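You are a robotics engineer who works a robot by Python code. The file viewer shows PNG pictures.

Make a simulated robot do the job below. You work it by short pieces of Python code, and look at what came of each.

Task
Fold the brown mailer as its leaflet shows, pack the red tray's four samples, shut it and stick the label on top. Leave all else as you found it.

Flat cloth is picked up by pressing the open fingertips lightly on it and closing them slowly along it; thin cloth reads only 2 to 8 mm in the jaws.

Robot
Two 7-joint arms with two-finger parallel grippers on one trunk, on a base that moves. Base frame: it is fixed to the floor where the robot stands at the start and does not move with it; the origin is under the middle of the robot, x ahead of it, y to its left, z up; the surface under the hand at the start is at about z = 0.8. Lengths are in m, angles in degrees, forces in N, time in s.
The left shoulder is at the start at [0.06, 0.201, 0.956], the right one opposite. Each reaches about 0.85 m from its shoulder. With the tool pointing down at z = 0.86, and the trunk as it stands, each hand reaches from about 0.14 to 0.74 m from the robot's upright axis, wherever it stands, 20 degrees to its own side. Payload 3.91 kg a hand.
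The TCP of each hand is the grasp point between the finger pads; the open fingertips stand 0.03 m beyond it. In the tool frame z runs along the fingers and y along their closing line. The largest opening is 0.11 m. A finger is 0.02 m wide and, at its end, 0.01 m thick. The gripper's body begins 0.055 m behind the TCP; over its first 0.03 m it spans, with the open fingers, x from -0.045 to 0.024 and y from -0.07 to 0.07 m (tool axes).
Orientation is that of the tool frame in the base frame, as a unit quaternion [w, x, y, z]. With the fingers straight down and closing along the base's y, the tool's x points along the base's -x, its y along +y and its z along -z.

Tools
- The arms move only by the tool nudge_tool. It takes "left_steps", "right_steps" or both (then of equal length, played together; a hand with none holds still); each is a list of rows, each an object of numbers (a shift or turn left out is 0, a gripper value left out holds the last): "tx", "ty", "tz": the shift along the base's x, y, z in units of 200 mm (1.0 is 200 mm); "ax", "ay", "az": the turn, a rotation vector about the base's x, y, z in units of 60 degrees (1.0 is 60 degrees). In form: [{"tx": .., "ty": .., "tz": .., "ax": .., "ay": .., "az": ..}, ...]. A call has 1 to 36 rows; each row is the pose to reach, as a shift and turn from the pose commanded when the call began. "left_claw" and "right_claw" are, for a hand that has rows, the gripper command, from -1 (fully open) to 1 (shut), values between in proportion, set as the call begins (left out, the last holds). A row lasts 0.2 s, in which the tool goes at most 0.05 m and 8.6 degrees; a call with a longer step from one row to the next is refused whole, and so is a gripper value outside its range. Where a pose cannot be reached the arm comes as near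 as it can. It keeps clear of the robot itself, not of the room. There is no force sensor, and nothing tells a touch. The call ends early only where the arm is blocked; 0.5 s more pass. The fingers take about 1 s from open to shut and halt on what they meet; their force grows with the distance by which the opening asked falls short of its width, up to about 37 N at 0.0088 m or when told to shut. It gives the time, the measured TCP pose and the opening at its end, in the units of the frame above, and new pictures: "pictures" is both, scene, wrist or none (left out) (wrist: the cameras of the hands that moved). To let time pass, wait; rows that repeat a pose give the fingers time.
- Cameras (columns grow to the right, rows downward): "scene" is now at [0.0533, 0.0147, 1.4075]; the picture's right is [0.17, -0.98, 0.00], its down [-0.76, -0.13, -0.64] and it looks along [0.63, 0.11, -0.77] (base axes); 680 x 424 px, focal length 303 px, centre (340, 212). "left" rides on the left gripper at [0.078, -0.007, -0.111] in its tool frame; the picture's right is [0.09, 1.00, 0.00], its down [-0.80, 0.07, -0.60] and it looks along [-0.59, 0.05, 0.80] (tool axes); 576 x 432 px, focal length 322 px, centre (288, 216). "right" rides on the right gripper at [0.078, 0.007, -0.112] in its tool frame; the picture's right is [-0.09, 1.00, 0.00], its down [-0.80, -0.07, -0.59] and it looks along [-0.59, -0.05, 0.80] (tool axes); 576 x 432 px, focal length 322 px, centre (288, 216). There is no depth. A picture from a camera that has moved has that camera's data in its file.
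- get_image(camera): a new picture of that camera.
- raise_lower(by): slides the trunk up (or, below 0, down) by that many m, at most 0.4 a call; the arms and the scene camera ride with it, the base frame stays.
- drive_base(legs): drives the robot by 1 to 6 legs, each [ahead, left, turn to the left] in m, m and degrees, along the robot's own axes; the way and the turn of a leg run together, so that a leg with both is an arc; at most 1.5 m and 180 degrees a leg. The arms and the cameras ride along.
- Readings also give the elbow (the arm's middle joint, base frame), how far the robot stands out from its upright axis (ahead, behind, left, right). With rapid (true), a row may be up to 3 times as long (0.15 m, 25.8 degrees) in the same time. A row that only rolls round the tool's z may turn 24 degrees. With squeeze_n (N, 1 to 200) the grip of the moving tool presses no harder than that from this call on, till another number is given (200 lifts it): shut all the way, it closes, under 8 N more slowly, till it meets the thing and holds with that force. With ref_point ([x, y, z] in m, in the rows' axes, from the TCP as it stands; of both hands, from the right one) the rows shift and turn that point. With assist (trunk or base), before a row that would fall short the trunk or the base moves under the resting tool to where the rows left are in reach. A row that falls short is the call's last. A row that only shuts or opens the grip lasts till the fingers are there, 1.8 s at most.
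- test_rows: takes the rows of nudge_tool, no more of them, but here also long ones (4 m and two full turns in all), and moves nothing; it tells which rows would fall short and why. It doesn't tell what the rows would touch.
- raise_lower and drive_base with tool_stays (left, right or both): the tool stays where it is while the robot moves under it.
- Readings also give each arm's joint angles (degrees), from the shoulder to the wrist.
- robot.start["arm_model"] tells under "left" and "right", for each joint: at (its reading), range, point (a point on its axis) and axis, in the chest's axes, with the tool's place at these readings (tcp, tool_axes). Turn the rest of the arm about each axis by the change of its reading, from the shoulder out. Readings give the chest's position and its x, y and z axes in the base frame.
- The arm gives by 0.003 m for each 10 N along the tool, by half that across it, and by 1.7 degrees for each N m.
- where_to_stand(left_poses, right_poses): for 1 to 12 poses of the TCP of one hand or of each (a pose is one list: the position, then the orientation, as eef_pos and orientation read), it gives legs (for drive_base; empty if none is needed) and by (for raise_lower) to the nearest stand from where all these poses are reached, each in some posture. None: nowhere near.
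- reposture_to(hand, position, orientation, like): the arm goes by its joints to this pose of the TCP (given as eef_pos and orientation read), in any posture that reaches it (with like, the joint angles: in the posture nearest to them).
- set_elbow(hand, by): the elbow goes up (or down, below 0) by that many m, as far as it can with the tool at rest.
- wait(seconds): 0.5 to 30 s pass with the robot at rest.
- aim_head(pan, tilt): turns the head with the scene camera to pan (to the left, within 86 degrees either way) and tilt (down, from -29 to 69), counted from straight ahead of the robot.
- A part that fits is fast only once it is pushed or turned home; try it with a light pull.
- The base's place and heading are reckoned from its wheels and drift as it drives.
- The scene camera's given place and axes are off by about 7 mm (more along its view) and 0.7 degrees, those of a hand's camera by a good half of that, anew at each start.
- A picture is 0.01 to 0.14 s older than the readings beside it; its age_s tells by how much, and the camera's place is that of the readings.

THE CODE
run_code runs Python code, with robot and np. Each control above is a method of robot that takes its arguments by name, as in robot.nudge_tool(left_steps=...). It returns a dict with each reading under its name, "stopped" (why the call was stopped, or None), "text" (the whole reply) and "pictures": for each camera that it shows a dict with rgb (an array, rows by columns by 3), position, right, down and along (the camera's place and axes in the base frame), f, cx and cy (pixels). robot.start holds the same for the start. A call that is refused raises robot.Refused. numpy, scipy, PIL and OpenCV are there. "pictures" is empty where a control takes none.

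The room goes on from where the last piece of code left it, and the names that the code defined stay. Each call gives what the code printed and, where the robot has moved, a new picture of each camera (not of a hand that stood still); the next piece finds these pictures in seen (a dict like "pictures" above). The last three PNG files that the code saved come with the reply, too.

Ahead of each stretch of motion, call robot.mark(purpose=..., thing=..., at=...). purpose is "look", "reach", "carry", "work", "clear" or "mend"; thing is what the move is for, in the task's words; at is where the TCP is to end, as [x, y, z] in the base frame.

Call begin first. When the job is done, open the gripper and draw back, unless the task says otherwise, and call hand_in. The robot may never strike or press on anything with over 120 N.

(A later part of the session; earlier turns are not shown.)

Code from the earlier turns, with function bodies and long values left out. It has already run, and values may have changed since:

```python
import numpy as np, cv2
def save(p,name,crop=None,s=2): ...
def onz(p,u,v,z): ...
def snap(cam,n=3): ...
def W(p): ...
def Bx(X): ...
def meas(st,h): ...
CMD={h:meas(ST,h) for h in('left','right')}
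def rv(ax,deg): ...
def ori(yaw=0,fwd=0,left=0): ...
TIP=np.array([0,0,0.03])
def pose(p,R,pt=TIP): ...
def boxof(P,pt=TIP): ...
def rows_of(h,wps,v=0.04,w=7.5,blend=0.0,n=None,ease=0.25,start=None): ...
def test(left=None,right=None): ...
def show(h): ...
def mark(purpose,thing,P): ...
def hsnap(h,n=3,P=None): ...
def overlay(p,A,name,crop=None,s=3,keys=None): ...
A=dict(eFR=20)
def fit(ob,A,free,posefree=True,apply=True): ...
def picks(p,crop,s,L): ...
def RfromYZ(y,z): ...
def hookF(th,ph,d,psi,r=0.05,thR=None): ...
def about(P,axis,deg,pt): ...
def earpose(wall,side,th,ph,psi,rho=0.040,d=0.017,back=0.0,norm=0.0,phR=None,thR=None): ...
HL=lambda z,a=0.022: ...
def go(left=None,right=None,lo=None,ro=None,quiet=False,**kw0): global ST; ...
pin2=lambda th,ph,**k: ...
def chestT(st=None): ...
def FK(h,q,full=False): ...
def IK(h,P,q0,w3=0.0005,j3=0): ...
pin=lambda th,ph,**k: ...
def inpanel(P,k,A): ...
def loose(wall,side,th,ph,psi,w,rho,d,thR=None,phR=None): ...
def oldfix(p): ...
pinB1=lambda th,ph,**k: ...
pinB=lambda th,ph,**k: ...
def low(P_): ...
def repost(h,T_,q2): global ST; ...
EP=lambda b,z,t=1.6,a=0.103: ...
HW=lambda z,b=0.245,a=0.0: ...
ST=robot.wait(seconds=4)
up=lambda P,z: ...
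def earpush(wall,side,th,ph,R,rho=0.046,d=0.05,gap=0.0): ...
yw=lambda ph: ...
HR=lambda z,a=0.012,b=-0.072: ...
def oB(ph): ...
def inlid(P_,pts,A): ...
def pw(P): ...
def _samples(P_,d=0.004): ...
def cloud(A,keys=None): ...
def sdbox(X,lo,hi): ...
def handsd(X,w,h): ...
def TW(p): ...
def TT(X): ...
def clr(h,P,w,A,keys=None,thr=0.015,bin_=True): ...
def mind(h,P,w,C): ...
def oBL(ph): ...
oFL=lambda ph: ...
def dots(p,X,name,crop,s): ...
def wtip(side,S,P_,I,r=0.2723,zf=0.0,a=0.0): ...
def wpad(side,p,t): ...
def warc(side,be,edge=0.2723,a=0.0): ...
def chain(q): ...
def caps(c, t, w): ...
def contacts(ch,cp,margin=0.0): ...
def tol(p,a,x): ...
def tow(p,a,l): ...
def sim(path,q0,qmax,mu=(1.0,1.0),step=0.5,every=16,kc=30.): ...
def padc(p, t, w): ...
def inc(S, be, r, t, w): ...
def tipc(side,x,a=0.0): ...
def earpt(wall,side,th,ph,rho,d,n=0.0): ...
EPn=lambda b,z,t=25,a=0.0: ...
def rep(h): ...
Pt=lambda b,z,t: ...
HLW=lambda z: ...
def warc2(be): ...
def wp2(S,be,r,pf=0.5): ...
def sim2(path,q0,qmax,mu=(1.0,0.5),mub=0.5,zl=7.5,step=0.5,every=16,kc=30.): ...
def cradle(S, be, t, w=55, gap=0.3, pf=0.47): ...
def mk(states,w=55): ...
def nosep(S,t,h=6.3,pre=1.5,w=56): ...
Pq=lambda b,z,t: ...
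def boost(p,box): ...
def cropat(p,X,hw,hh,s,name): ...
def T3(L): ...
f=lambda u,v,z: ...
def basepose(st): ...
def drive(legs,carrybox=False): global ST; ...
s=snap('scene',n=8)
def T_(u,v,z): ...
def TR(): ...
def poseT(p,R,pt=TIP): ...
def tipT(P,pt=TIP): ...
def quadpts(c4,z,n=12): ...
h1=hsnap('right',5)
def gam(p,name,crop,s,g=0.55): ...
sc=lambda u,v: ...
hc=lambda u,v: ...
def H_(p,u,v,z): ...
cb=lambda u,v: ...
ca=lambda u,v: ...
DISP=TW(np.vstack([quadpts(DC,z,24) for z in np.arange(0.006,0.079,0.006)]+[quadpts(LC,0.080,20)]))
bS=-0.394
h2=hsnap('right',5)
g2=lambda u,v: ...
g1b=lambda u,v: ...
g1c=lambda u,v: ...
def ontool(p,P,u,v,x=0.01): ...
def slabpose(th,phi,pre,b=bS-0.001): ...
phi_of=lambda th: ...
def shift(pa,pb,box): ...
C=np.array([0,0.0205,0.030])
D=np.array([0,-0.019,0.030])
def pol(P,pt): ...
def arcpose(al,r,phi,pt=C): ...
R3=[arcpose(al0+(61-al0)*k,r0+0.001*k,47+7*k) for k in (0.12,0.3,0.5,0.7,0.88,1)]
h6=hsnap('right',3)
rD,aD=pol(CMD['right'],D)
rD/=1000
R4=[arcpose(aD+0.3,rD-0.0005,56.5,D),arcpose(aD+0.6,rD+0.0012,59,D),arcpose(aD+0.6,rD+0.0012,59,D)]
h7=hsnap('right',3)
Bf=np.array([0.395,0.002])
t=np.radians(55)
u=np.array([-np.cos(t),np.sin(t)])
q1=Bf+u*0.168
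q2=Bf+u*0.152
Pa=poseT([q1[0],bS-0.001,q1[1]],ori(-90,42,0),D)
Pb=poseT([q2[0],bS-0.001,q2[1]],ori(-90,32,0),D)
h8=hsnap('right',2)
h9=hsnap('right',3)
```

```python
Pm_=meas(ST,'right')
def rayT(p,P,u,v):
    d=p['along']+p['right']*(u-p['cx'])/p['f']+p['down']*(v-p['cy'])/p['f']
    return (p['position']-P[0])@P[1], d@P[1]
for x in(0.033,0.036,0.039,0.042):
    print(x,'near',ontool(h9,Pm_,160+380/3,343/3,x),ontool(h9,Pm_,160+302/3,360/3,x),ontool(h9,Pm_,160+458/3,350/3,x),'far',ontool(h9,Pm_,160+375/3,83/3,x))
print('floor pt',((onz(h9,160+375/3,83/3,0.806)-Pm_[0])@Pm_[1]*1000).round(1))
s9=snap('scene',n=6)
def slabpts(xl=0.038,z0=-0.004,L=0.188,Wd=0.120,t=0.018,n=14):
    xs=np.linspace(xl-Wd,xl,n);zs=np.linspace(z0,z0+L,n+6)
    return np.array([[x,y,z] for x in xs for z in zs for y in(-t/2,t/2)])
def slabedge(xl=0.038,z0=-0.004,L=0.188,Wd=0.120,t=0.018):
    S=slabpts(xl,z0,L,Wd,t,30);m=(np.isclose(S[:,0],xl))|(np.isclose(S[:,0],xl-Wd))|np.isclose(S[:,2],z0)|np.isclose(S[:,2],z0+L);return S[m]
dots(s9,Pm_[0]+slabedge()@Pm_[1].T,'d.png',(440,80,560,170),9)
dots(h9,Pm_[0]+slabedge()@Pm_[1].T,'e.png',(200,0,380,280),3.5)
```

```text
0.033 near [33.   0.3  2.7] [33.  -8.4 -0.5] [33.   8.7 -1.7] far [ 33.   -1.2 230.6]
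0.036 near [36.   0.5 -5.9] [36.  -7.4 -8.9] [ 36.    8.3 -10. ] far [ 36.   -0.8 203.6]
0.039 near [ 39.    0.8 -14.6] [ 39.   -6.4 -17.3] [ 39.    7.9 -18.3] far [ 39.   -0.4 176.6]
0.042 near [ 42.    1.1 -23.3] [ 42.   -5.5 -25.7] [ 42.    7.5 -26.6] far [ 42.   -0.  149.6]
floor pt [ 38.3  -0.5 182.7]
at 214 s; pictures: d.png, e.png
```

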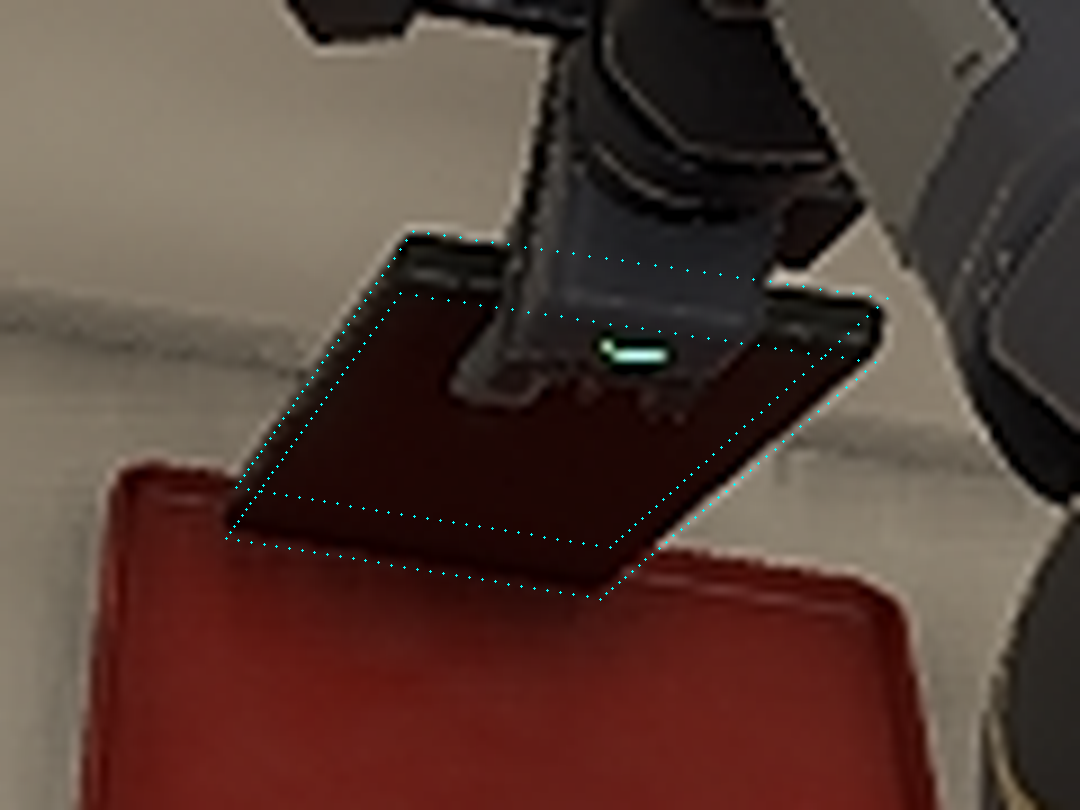

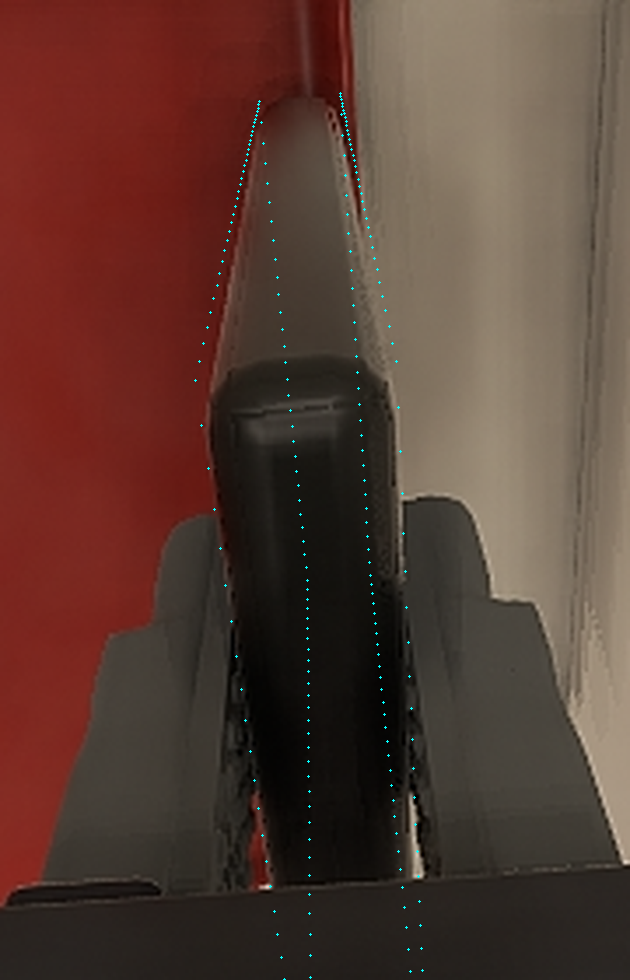

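```python
SL_=slabpts(0.038,-0.004,0.185)
FB=np.array([-0.022,-0.009,0.181])   # middle of the foot's lower edge, tool frame
print('foot now T',tipT(CMD['right'],FB),'box',boxof(CMD['right'],FB))
W1=poseT([0.35,-0.415,0.075],ori(-88,26,0),FB)
W2=pose([0.075,-0.30,0.12],ori(-52,0,0)@np.eye(3),FB)
def oriL(yaw,phi): return rv('z',yaw)@ori(0,0,phi)
W2=pose([0.085,-0.305,0.12],oriL(-48,28),FB)
W3=pose([-0.008,-0.13,0.112],oriL(-3,38),FB)
W4=pose([0.000,0.045,0.04],oriL(0,48),FB)
W5=pose([0.003,0.090,0.003],oriL(0,51),FB)
Rc=rows_of('right',[W1,W2,W3,W4],v=0.042,w=7.5,blend=0.07)
test(None,Rc+[W5])
from scipy.spatial import cKDTree
CB=cloud(A); trees={k:cKDTree(W(v)) for k,v in CB.items()}; tD=cKDTree(DISP)
def slabclr(P,S=SL_,thr=0.03):
    X=P[0]+S@P[1].T;o={k:round(t.query(X)[0].min()*1000) for k,t in trees.items()};o['disp']=round(tD.query(X)[0].min()*1000)
    o['lefthand']=round(mind('left',CMD['left'],0.009,X)*1000);return {k:v for k,v in o.items() if v<thr*1000},round((X[:,2].min()-0.8)*1000)
for P in Rc+[W5]: print((boxof(P,FB)*1000).round(),(boxof(P)*1000).round(),slabclr(P),clr('right',P,0.018,A,thr=0.025))
```

```text
foot now T [ 0.3963 -0.417   0.0038] box (array([ 0.3527, -0.4065,  0.0038]), array([[ 0.0956,  0.8442,  0.5275],
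       [ 0.9954, -0.0811, -0.0507],
       [-0.    ,  0.5299, -0.848 ]]))
every row is in reach
Traceback (most recent call last):
  File "code146", line 18, in <module>
    for P in Rc+[W5]: print((boxof(P,FB)*1000).round(),(boxof(P)*1000).round(),slabclr(P),clr('right',P,0.018,A,thr=0.025))
                            ^^^^^^^^^^^^^^^^^^^^^^^^
AttributeError: 'tuple' object has no attribute 'round'. Did you mean: 'count'?
at 214 s; pictures: scene
```

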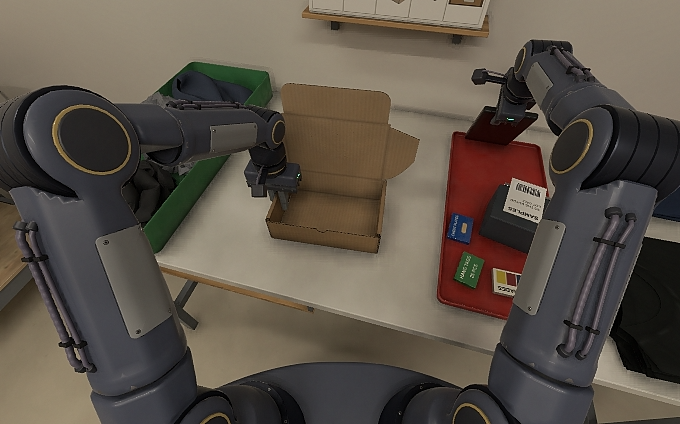

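```python
def bp(P,pt=TIP): return (boxof(P,pt)[0]*1000).round(1)
q=np.array(ST['right_joint angles'])
for P in Rc+[W5]:
    q=IK('right',P,q,j3=q[2])[0]
    print(bp(P,FB),bp(P),slabclr(P),clr('right',P,0.018,A,thr=0.025),q.round())
```

```text
[ 342.7 -405.    19.2] [ 275.7 -376.4  153.6] ({}, 19) [] [  0.  44. -19.  48.  -8.  54.  92.]
[ 330.3 -403.2   38.4] [ 266.9 -375.   174.6] ({}, 38) [] [ -1.  43. -19.  45.  -8.  59.  92.]
[ 306.2 -400.1   55.3] [ 247.7 -372.1  193.7] ({}, 54) [] [ -2.  41. -19.  46.  -9.  64.  91.]
[ 284.7 -391.9   71.4] [ 226.3 -368.1  210.7] ({}, 71) [] [ -3.  36. -19.  50.  -8.  65.  87.]
[ 260.9 -379.2   83.9] [ 199.6 -362.7  223. ] ({}, 83) [] [ -5.  31. -19.  57.  -7.  64.  80.]
[ 228.5 -364.3   91.9] [ 165.1 -356.2  230.7] ({}, 92) [] [ -6.  24. -19.  65.  -5.  62.  73.]
[ 193.5 -348.9   99.1] [ 129.  -349.6  237.6] ({}, 99) [] [ -7.  18. -19.  72.  -3.  62.  65.]
[ 157.2 -333.5  106.3] [  92.7 -343.   244.5] ({}, 106) [] [ -8.  12. -19.  78.  -2.  63.  58.]
[ 123.2 -316.   111.9] [  59.8 -334.2  249.8] ({}, 112) [] [-10.   7. -19.  83.  -1.  65.  51.]
[  95.3 -294.5  114.7] [  34.  -321.5  252.1] ({}, 115) [] [-11.   4. -19.  86.   1.  66.  45.]
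[  76.6 -269.6  116.3] [  17.6 -307.5  252.2] ({}, 116) [] [-11.   2. -19.  88.   4.  68.  38.]
[  60.5 -242.6  116.3] [   5.2 -291.   250.4] ({}, 115) [] [-12.   2. -19.  90.   8.  69.  31.]
[  46.2 -214.2  115.1] [  -4.1 -272.7  247.1] ({}, 114) [] [-12.   3. -19.  91.  11.  70.  24.]
[  30.7 -186.7  113.9] [ -13.3 -254.3  243.8] ({'fR': 20}, 113) [] [-13.   3. -19.  92.  14.  72.  17.]
[  15.4 -159.1  111.3] [ -21.3 -235.1  238.8] ({'fR': 7}, 111) [] [-13.   5. -19.  92.  17.  73.  10.]
[   0.9 -131.3  106.4] [ -27.4 -214.5  231.4] ({'lid': 24, 'fR': 22}, 106) [] [-14.   7. -19.  93.  20.  74.   4.]
[ -4.9 -91.5  94.8] [ -30.5 -181.   216.1] ({'F': 28, 'lid': 28}, 95) [] [-16.   9. -19.  96.  24.  70.   1.]
[ -4.4 -54.6  80.6] [ -29.1 -148.9  198.4] ({'F': 20, 'B': 28, 'lid': 27}, 81) [] [-18.  12. -19.  98.  28.  65.  -1.]
[ -3.  -23.   67.6] [ -26.8 -121.1  182.4] ({'F': 20, 'B': 26, 'lid': 26, 'fR': 29}, 68) [] [-20.  15. -19. 100.  32.  61.  -4.]
[-1.8  4.1 56.6] [-24.9 -97.3 168.6] ({'F': 20, 'B': 24, 'lid': 25, 'fR': 28}, 57) [] [-21.  18. -19. 101.  36.  58.  -6.]
[-0.8 26.8 47.4] [-23.3 -77.3 157. ] ({'F': 21, 'B': 22, 'lid': 24, 'fR': 27}, 47) [] [-22.  21. -19. 101.  40.  55.  -9.]
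[ 0. 45. 40.] [-22.  -61.2 147.7] ({'F': 21, 'B': 21, 'lid': 23}, 40) [] [-23.  23. -19. 101.  43.  54. -11.]
[ 3. 90.  3.] [-19.  -21.7 105. ] ({'base': 2, 'F': 22, 'B': 16, 'lid': 20, 'eFL': 18, 'eBL': 18, 'SL': 22, 'IL': 15, 'lefthand': 6}, 3) [] [-24.  31. -19. 103.  55.  49. -22.]
at 214 s; pictures: none, as the robot has not moved
```

```python
W2=pose([0.04,-0.325,0.125],oriL(-34,29),FB)
W3=pose([-0.018,-0.14,0.114],oriL(-1,38),FB)
Rc=rows_of('right',[W1,W2,W3,W4],v=0.045,w=8,blend=0.07)
worst=99
for P in Rc:
    c,z=slabclr(P); worst=min([worst]+list(c.values()))
print(worst,len(Rc),[clr('right',P,0.018,A,thr=0.025) for P in Rc if clr('right',P,0.018,A,thr=0.025)])
assert worst>=17
mark('carry','shirt sample into the mailer',W5)
go(None,Rc)
h10=hsnap('right',3); s10=snap('scene',n=4)
Pm_=meas(ST,'right')
dots(s10,Pm_[0]+slabedge(0.038,-0.004,0.185)@Pm_[1].T,'d.png',(245,120,425,265),6)
overlay(h10,A,'e.png',(0,0,576,300),2,keys=['base','F','B','IL','IR'])
```

```text
16 21 []
Traceback (most recent call last):
  File "code148", line 8, in <module>
    assert worst>=17
           ^^^^^^^^^
AssertionError
at 214 s; pictures: none, as the robot has not moved
```

```python
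print([(i,slabclr(P,thr=0.021)[0]) for i,P in enumerate(Rc) if slabclr(P,thr=0.021)[0]])
mark('carry','shirt sample into the mailer',W5)
go(None,Rc)
h10=hsnap('right',3); s10=snap('scene',n=4)
Pm_=meas(ST,'right')
dots(s10,Pm_[0]+slabedge(0.038,-0.004,0.185)@Pm_[1].T,'d.png',(245,120,425,265),6)
overlay(h10,A,'e.png',(0,0,576,300),2,keys=['base','F','B','IL','IR'])
```

```text
[(16, {'F': 16}), (17, {'F': 16}), (18, {'F': 18}), (19, {'F': 20})]
t 218.5 rows 21
left tip [ -5.5 120.3  23.1] err mm [1.5 0.8 1.6] rot err [-0.2 -0.4 -0. ] open 0.0089 j [-10.9, 38.5, -0.7, 88.1, -22.7, 58.5, 13.6] elbow [-273.  182.  413.]
right tip [-22.4 -61.2 145.9] err mm [-0.4  0.  -1.8] rot err [-0.  -0.3 -0.1] open 0.0173 j [-3.3, 22.2, 6.1, 102.3, 32.4, 48.0, -3.8] elbow [-256. -379.  455.]
at 218 s; pictures: scene, right, d.png, e.png
```

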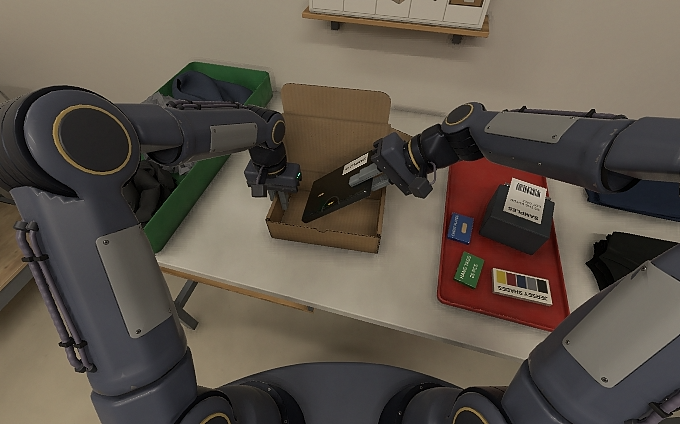

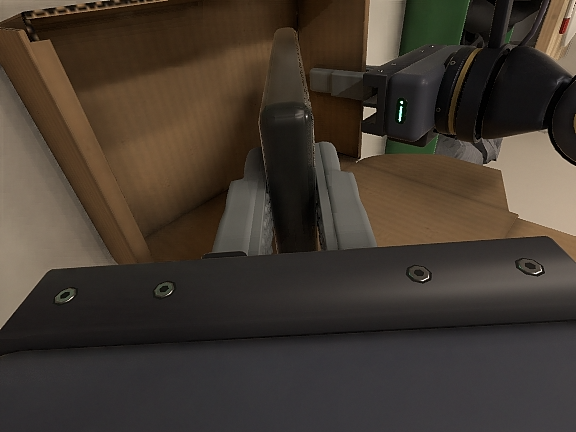

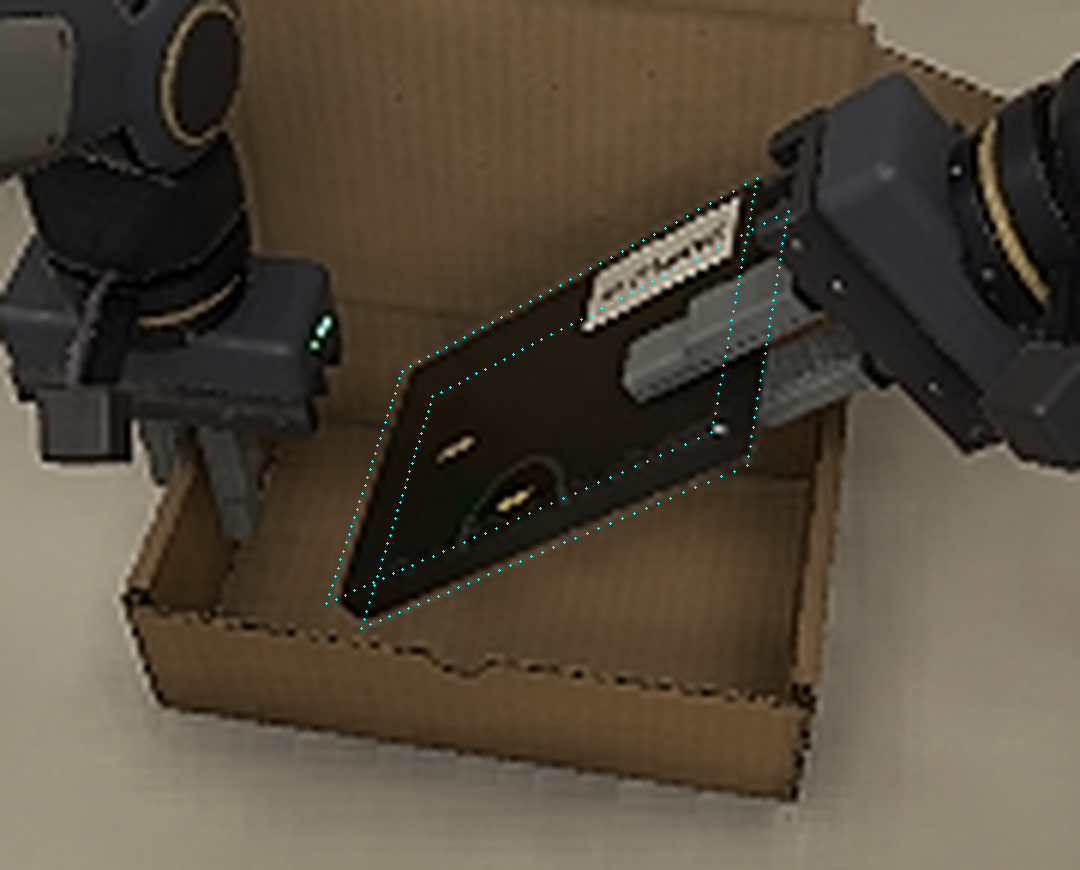

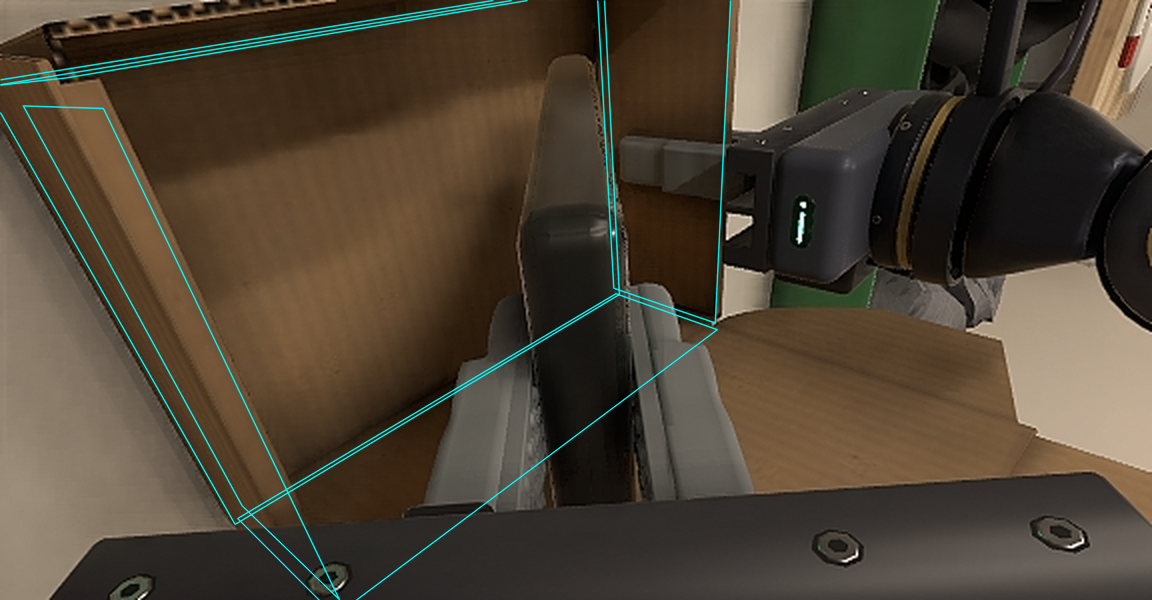

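```python
ob=picks(h10,(0,0),2,[('IR',(-76,-202,0),(103,80)),('IL',(76,202,0),(717,315))])*2+picks(s10,(245,120),6,[('F',(-151,121,0),(130,597)),('F',(-151,-121,0),(808,697)),('F',(-79,123,0),(160,702)),('F',(-79,-123,0),(795,797))])
fit(ob,A,[],apply=True)
overlay(h10,A,'e.png',(0,0,576,300),2,keys=['base','F','B','IL','IR','lid','fL'])
overlay(s10,A,'d.png',(245,70,425,265),5)
show('left');print(bp(meas(ST,'right'),FB))
```

```text
shift a,b mm, turn [-4.85  0.33  0.2 ] {} res [ 0.2  0.3 -1.7 -0.1  0.2  0.3 -1.7 -0.1 -0.7  1.9 -1.1  1.6  0.   0.9 -1.   0.9]
left tip [ -0.3 120.   23.1] err mm [1.5 0.8 1.6] rot err [-0.2 -0.4 -0. ] open 0.0089 j [-10.9, 38.5, -0.7, 88.1, -22.7, 58.5, 13.6] elbow [-267.  182.  413.]
[ 5.3 44.6 38.3]
at 218 s; pictures: e.png, d.png
```

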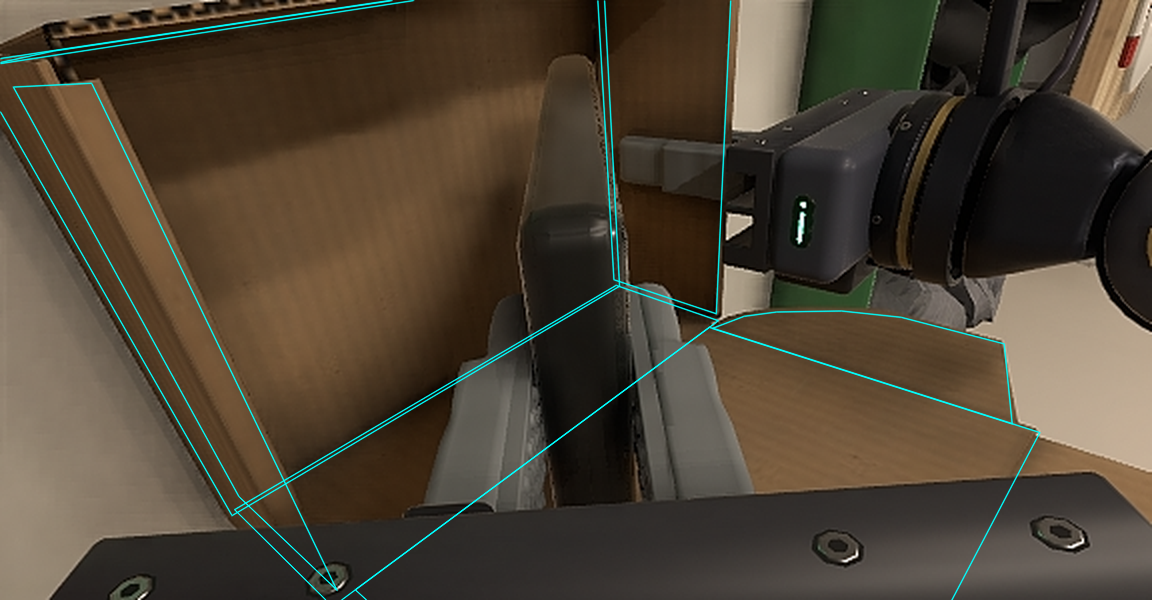

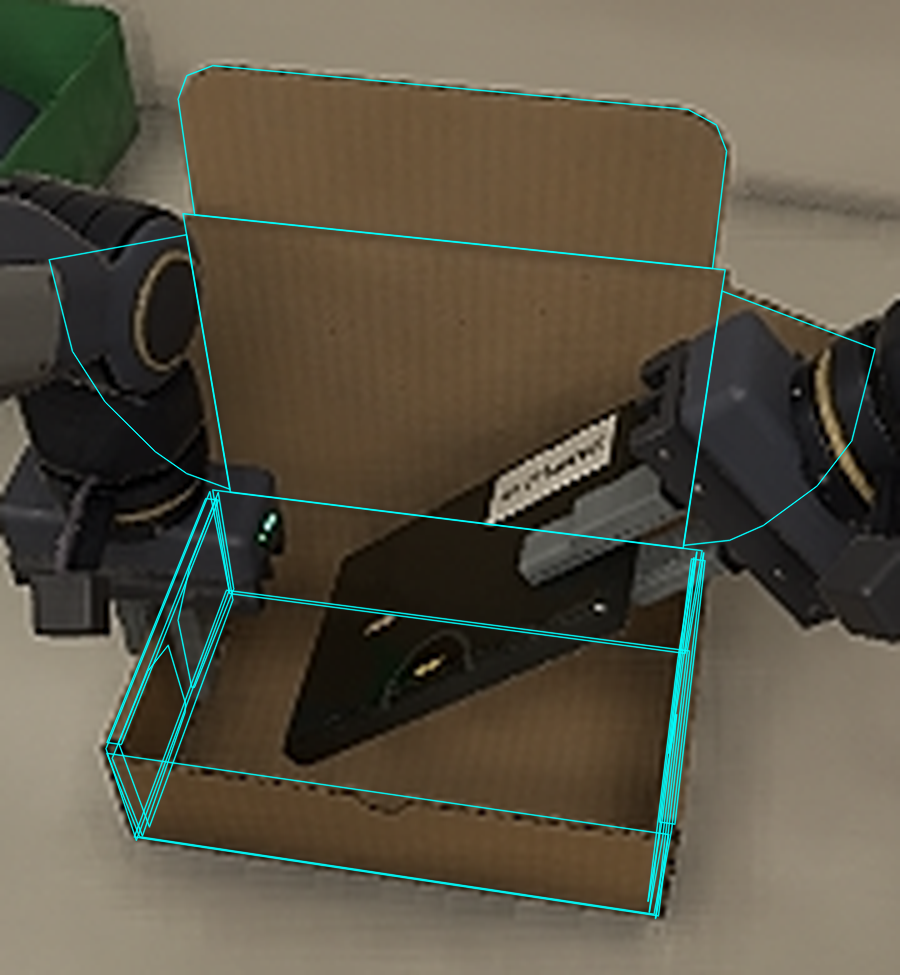

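```python
W5=pose([0.003,0.091,0.0045],oriL(0,50),FB)
wO=0.100
def lowpose(th,phi,Lov,Bb):
    t=np.radians(th);E=np.array([-0.019,Bb-0.185*np.cos(t),0.0022+0.185*np.sin(t)])
    return pose(E,oriL(0,phi),np.array([0,-wO/2,0.030-Lov]))
KEY=[(27.2,50,0.0294,0.091),(25,43,0.026,0.093),(22.5,36,0.022,0.095),(19.5,29,0.018,0.0965),(16,22,0.015,0.098),(12,16.5,0.012,0.099),(8.5,12.5,0.010,0.100),(5.5,10,0.008,0.1005)]
RL=[lowpose(*k) for k in KEY]
wall=W(np.array([[-0.019,-0.1154,0.074],[-0.019,-0.124,0.074]]))
for k,P in zip(KEY,RL):
    X=(wall-P[0])@P[1]; t=np.radians(k[0]); n=np.array([0,np.sin(t),np.cos(t)])
    upc=(boxof(P,np.array([0,wO/2,0.03]))[0]-np.array([0,k[3],0.0022]))@n-0.018
    print(k,'wall y,z',(X[0,1:]*1000).round(),'gap',round((-X[0,1]-wO/2-0.014)*1000),'upper finger over shirt',round(upc*1000),'low tip',bp(P,np.array([0,-wO/2-0.01,0.03])),clr('right',P,wO,A,thr=0.012),round(mind('left',CMD['left'],0.009,np.array([P[0]+P[1]@np.array([0,0.072,z]) for z in(0.03,-0.055,-0.12)]))*1000))
print(bp(W5),bp(RL[0]))
test(None,[W5]+RL)
```

```text
(27.2, 50, 0.0294, 0.091) wall y,z [-87. -23.] gap 23 upper finger over shirt 73 low tip [-19.  -57.4  60.2] [] 19
(25, 43, 0.026, 0.093) wall y,z [-84. -19.] gap 20 upper finger over shirt 65 low tip [-19.  -64.2  54.5] [] 15
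(22.5, 36, 0.022, 0.095) wall y,z [-81. -16.] gap 17 upper finger over shirt 56 low tip [-19.  -71.1  49.3] [] 11
(19.5, 29, 0.018, 0.0965) wall y,z [-78. -15.] gap 14 upper finger over shirt 45 low tip [-19.  -77.9  43.4] [] 9
(16, 22, 0.015, 0.098) wall y,z [-75. -18.] gap 11 upper finger over shirt 32 low tip [-19.  -83.5  35.5] [] 23
(12, 16.5, 0.012, 0.099) wall y,z [-73. -23.] gap 9 upper finger over shirt 19 low tip [-19.  -88.1  26.3] ['fing-PR 9', 'fing-IR 9'] 33
(8.5, 12.5, 0.01, 0.1) wall y,z [-72. -30.] gap 8 upper finger over shirt 9 low tip [-19.  -90.6  17.6] ['fing-eFR 12', 'fing-PR 7', 'fing-IR 7'] 27
(5.5, 10, 0.008, 0.1005) wall y,z [-72. -37.] gap 8 upper finger over shirt 1 low tip [-19.  -92.1  10.3] ['fing-base 9', 'fing-eFR 10', 'fing-SR 11', 'fing-PR 5', 'fing-IR 5'] 24
[-19.  -18.9 108.5] [-19.  -18.9 106.2]
every row is in reach
at 218 s; pictures: scene
```

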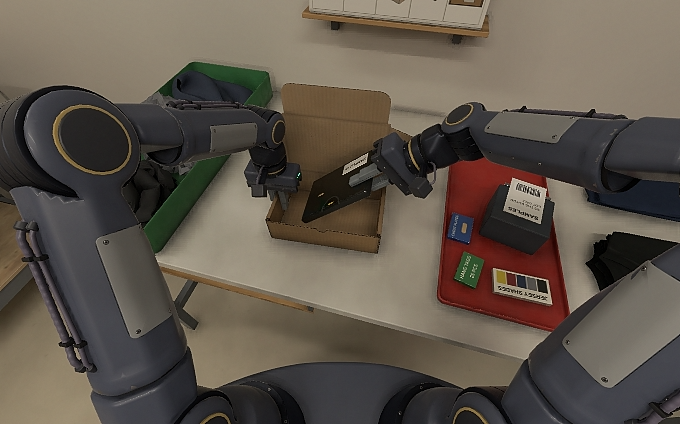

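```python
wO=0.096
KEY=[(27.8,50,0.0294,0.091),(25.5,43,0.026,0.093),(22.5,36,0.022,0.095),(19.5,29,0.018,0.0965),(16,23,0.015,0.098),(12,18,0.012,0.099),(8.5,15,0.009,0.100),(5.5,13,0.007,0.1005)]
RL=[lowpose(*k) for k in KEY]
go(None,rows_of('right',[W5],v=0.028),quiet=True)
print(bp(meas(ST,'right'),FB))
go(None,[W5],ro=wO,quiet=True)
ha=hsnap('right',1); save(ha,'a.png',(0,0,576,300),2)
go(None,RL[1:])
hb=hsnap('right',2); save(hb,'b.png',(0,0,576,300),2)
```

```text
[ 3.3 91.4  2.2]
t 222.7 rows 7
left tip [ -0.4 120.3  23. ] err mm [1.4 1.1 1.5] rot err [-0.2 -0.4 -0. ] open 0.0089 j [-10.9, 38.5, -0.7, 88.2, -22.7, 58.4, 13.6] elbow [-265.  180.  417.]
right tip [-19.3 -35.1  25.8] err mm [-0.3  0.2  1.9] rot err [ 0.1 -0.3 -0. ] open 0.0964 j [-33.8, 40.8, -15.0, 94.6, 3.1, 46.0, 29.0] elbow [-219. -246.  437.]
at 223 s; pictures: scene, right, a.png, b.png
```

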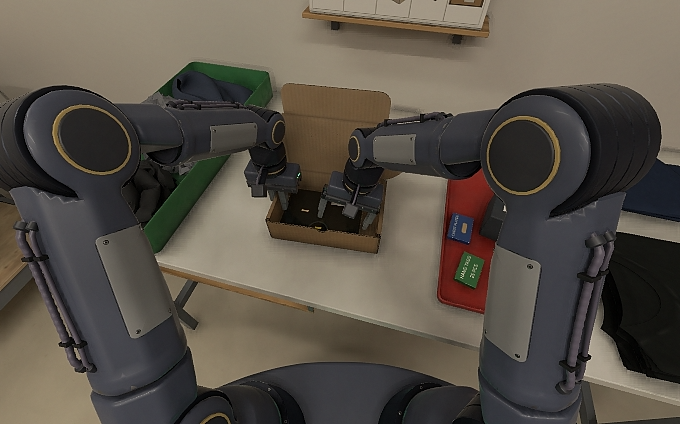

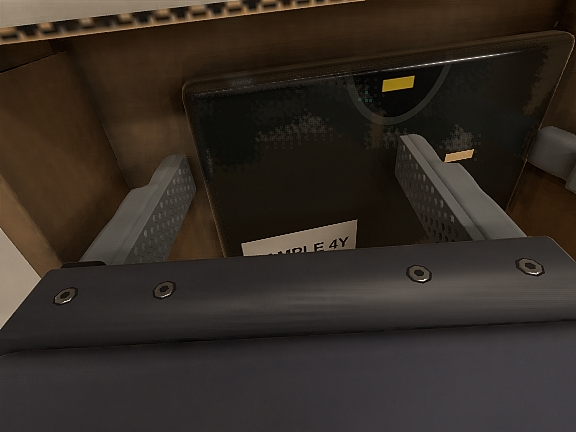

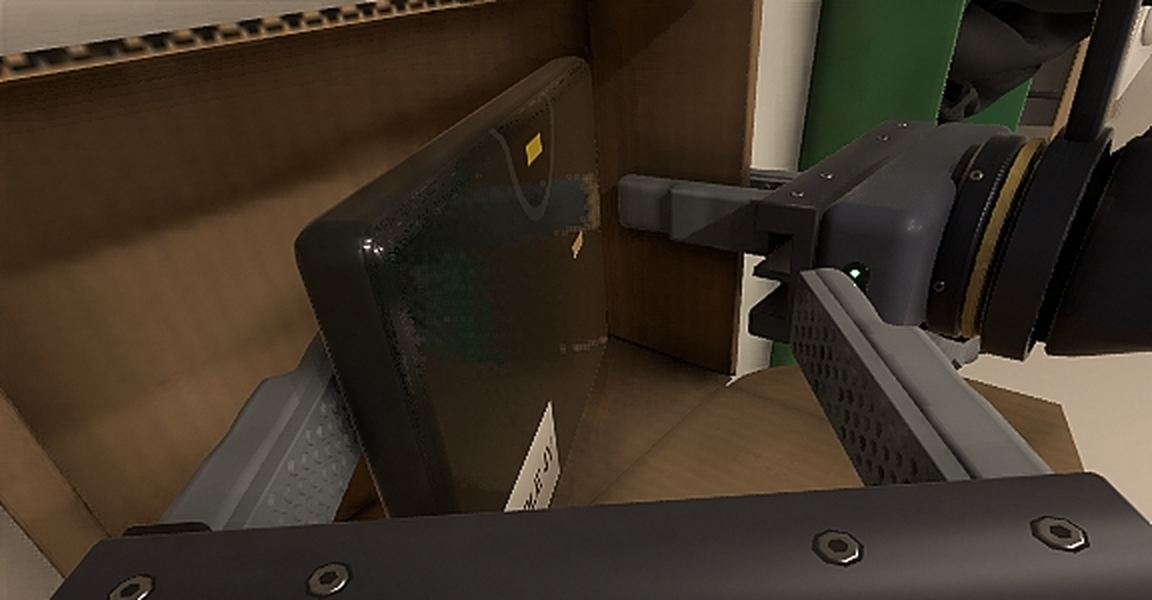

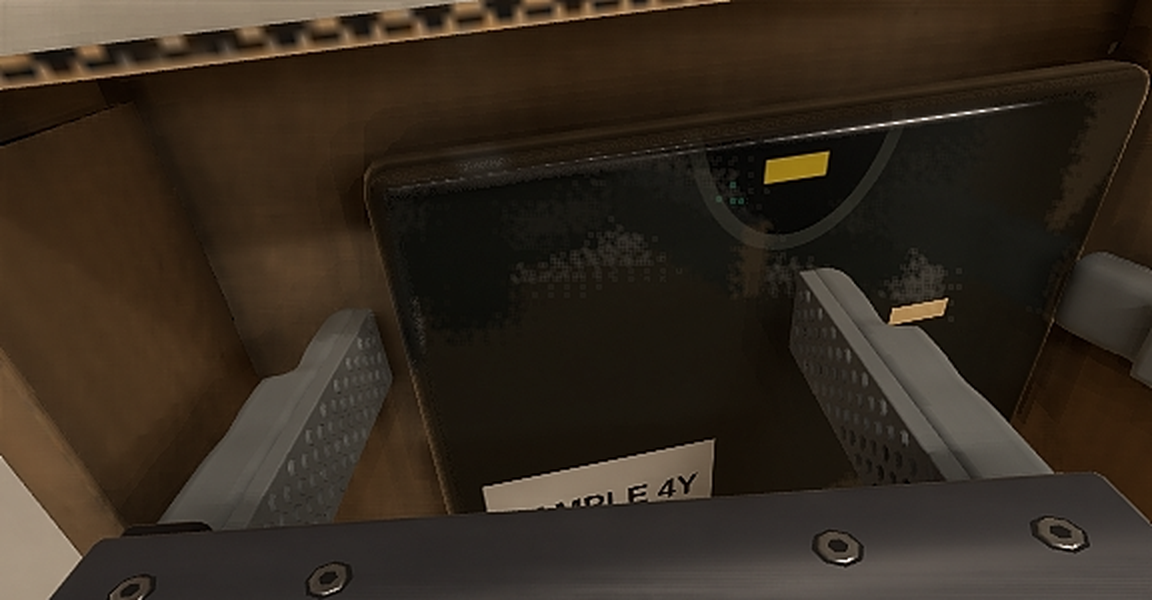

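```python
def B_(p,u,v,z): return (Bx(onz(p,u,v,0.8+z))*1000).round(1)
print('shirt top corners',B_(hb,385/2,188/2,0.019),B_(hb,1145/2,85/2,0.017),B_(hb,1020/2,415/2,0.017),'right edge',B_(hb,445/2,505/2,0.008),B_(hb,366/2,185/2,0.008))
sA=snap('scene',n=6)
save(s10,'a.png',(440,205,560,312),10)
print('bias check blue fr: scene',H_(s,425+298/6,120+598/6,0.010),'hand',H_(h1,590/4,348/4,0.010),H_(h2,258/2.4,401/2.4,0.010))
print('blue nr: scene',H_(s,425+272/6,120+750/6,0.010),'hand',H_(h1,162/4,348/4,0.010))
print('green fr: scene',H_(s,425+365/6,120+862/6,0.012),'hand',H_(h1,55/4,542/4,0.012))
print('shades: scene',H_(s,425+750/6,120+988/6,0.012),'hand',H_(h1,310/4,1025/4,0.012))
```

```text
shirt top corners [-55.1 -71.9  19. ] [-51.1 111.   17. ] [ 48.9 113.4  17. ] right edge [ 40.  -79.1   8. ] [-53.5 -76.4   8. ]
bias check blue fr: scene [  84.5 -385.6   10. ] hand [  71.5 -387.3   10. ] [  71.6 -385.8   10. ]
blue nr: scene [   8.2 -376.8   10. ] hand [  -2.1 -379.1   10. ]
green fr: scene [ -32.9 -409.2   12. ] hand [ -38.2 -410.5   12. ]
shades: scene [ -47.7 -535.7   12. ] hand [ -49.6 -537.5   12. ]
at 223 s; pictures: a.png
```

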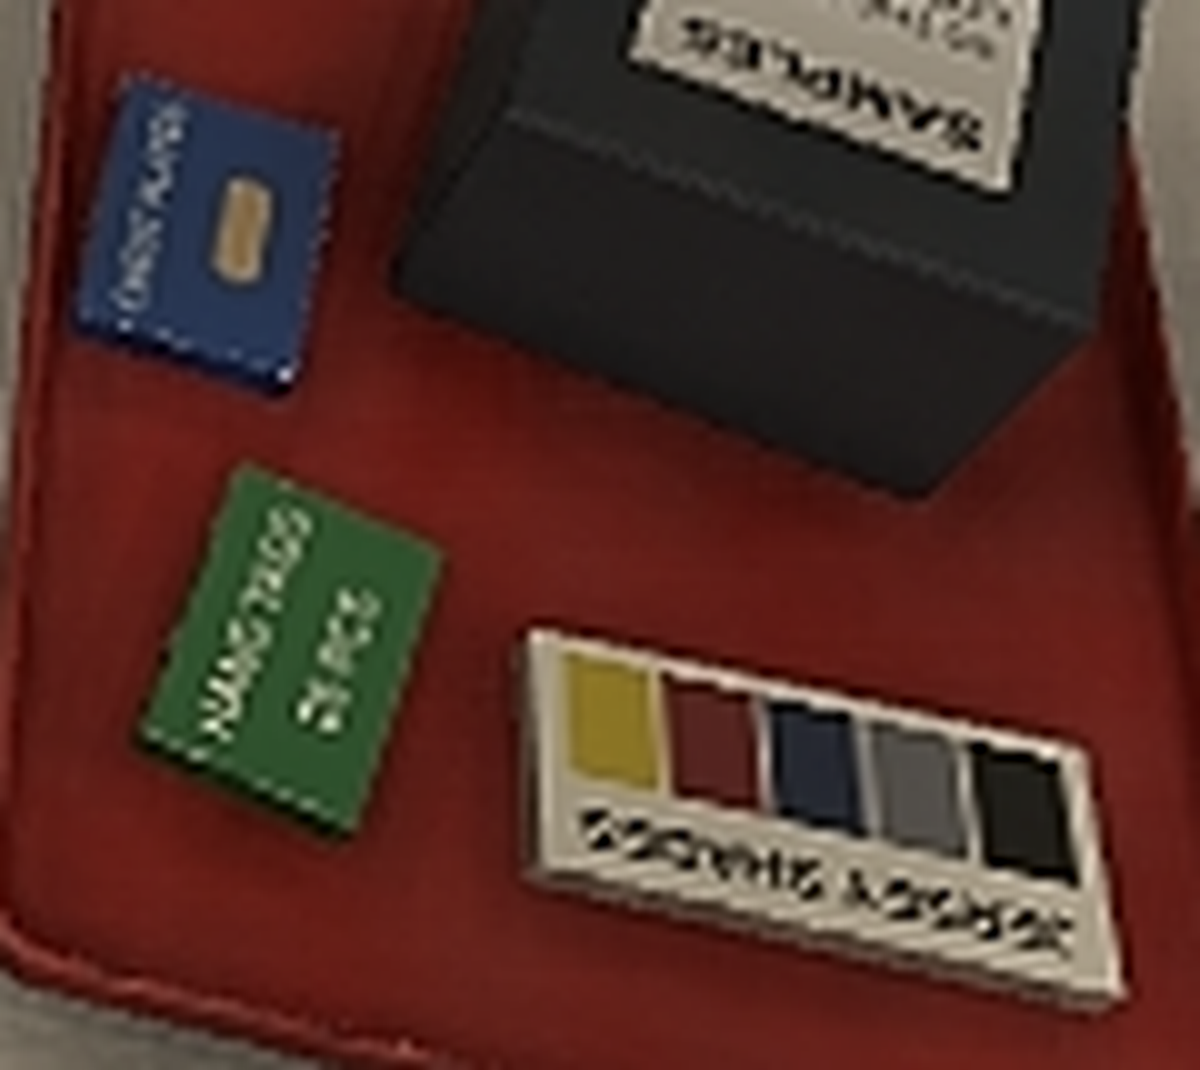

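```python
hl=hsnap('left',6); gam(hl,'l.png',(130,0,400,270),4)
X=W(np.array([[a,b,z] for b,z in[(0.1154,0.0022),(0.110,0.012),(0.100,0.012)] for a in np.arange(-0.075,0.076,0.01)]))
hl2=dict(hl); hl2['rgb']=np.clip((hl['rgb']/255.)**0.5*255,0,255).astype(np.uint8)
dots(hl2,X,'l2.png',(130,0,400,270),4)
```

```text
at 223 s; pictures: l.png, l2.png
```

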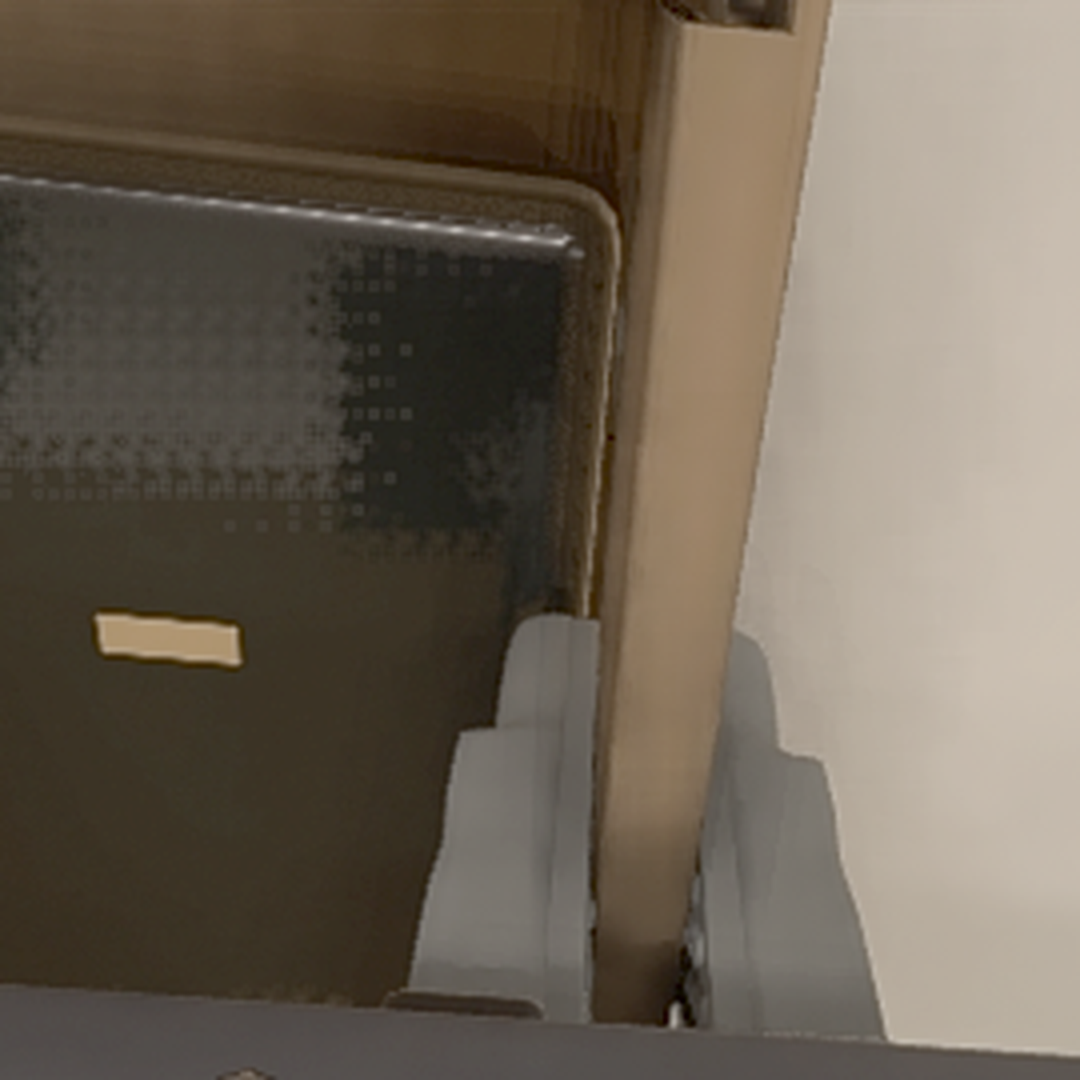

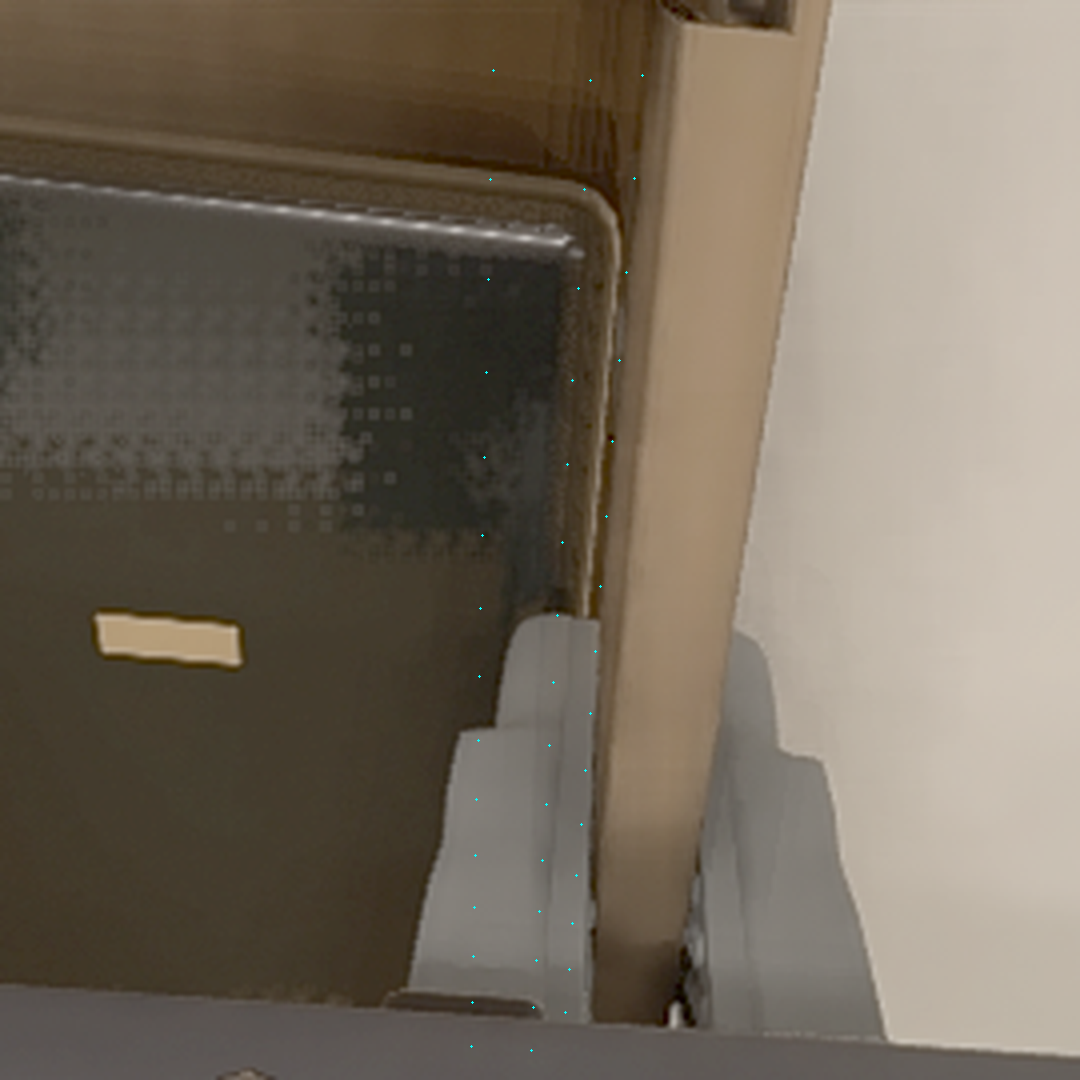

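```python
Pa=pose([-0.014,-0.036,0.040],ori(0,0,7))
Pb=pose([-0.003,-0.018,0.032],ori(0,0,0))
Pc=pose([-0.003,-0.017,0.0172],ori(0,0,0))
Pd=pose([-0.003,-0.0365,0.0172],ori(0,0,0))
R_=[Pa,Pb,up(Pc,0.004),Pc]+rows_of('right',[Pd],n=3,start=Pc)
mark('work','shirt sample: centre it in the mailer',Pd)
go(None,R_)
hl=hsnap('left',4); gam(hl,'l.png',(130,0,400,270),3)
hb=hsnap('right',2); save(hb,'b.png',(0,0,576,300),2)
```

```text
t 224.5 rows 7
left tip [ -1.  120.7  22.3] err mm [0.8 1.5 0.8] rot err [-0.3 -0.5 -0.1] open 0.0089 j [-10.9, 38.5, -0.8, 88.3, -22.8, 58.1, 13.7] elbow [-265.  180.  417.]
right tip [ -3.6 -32.6  19.8] err mm [-0.6  3.9  2.6] rot err [ 0.  -0.2  0.3] open 0.0963 j [-40.2, 48.7, -20.1, 84.1, -3.7, 57.7, 36.8] elbow [-218. -195.  422.]
at 225 s; pictures: scene, right, l.png, b.png
```

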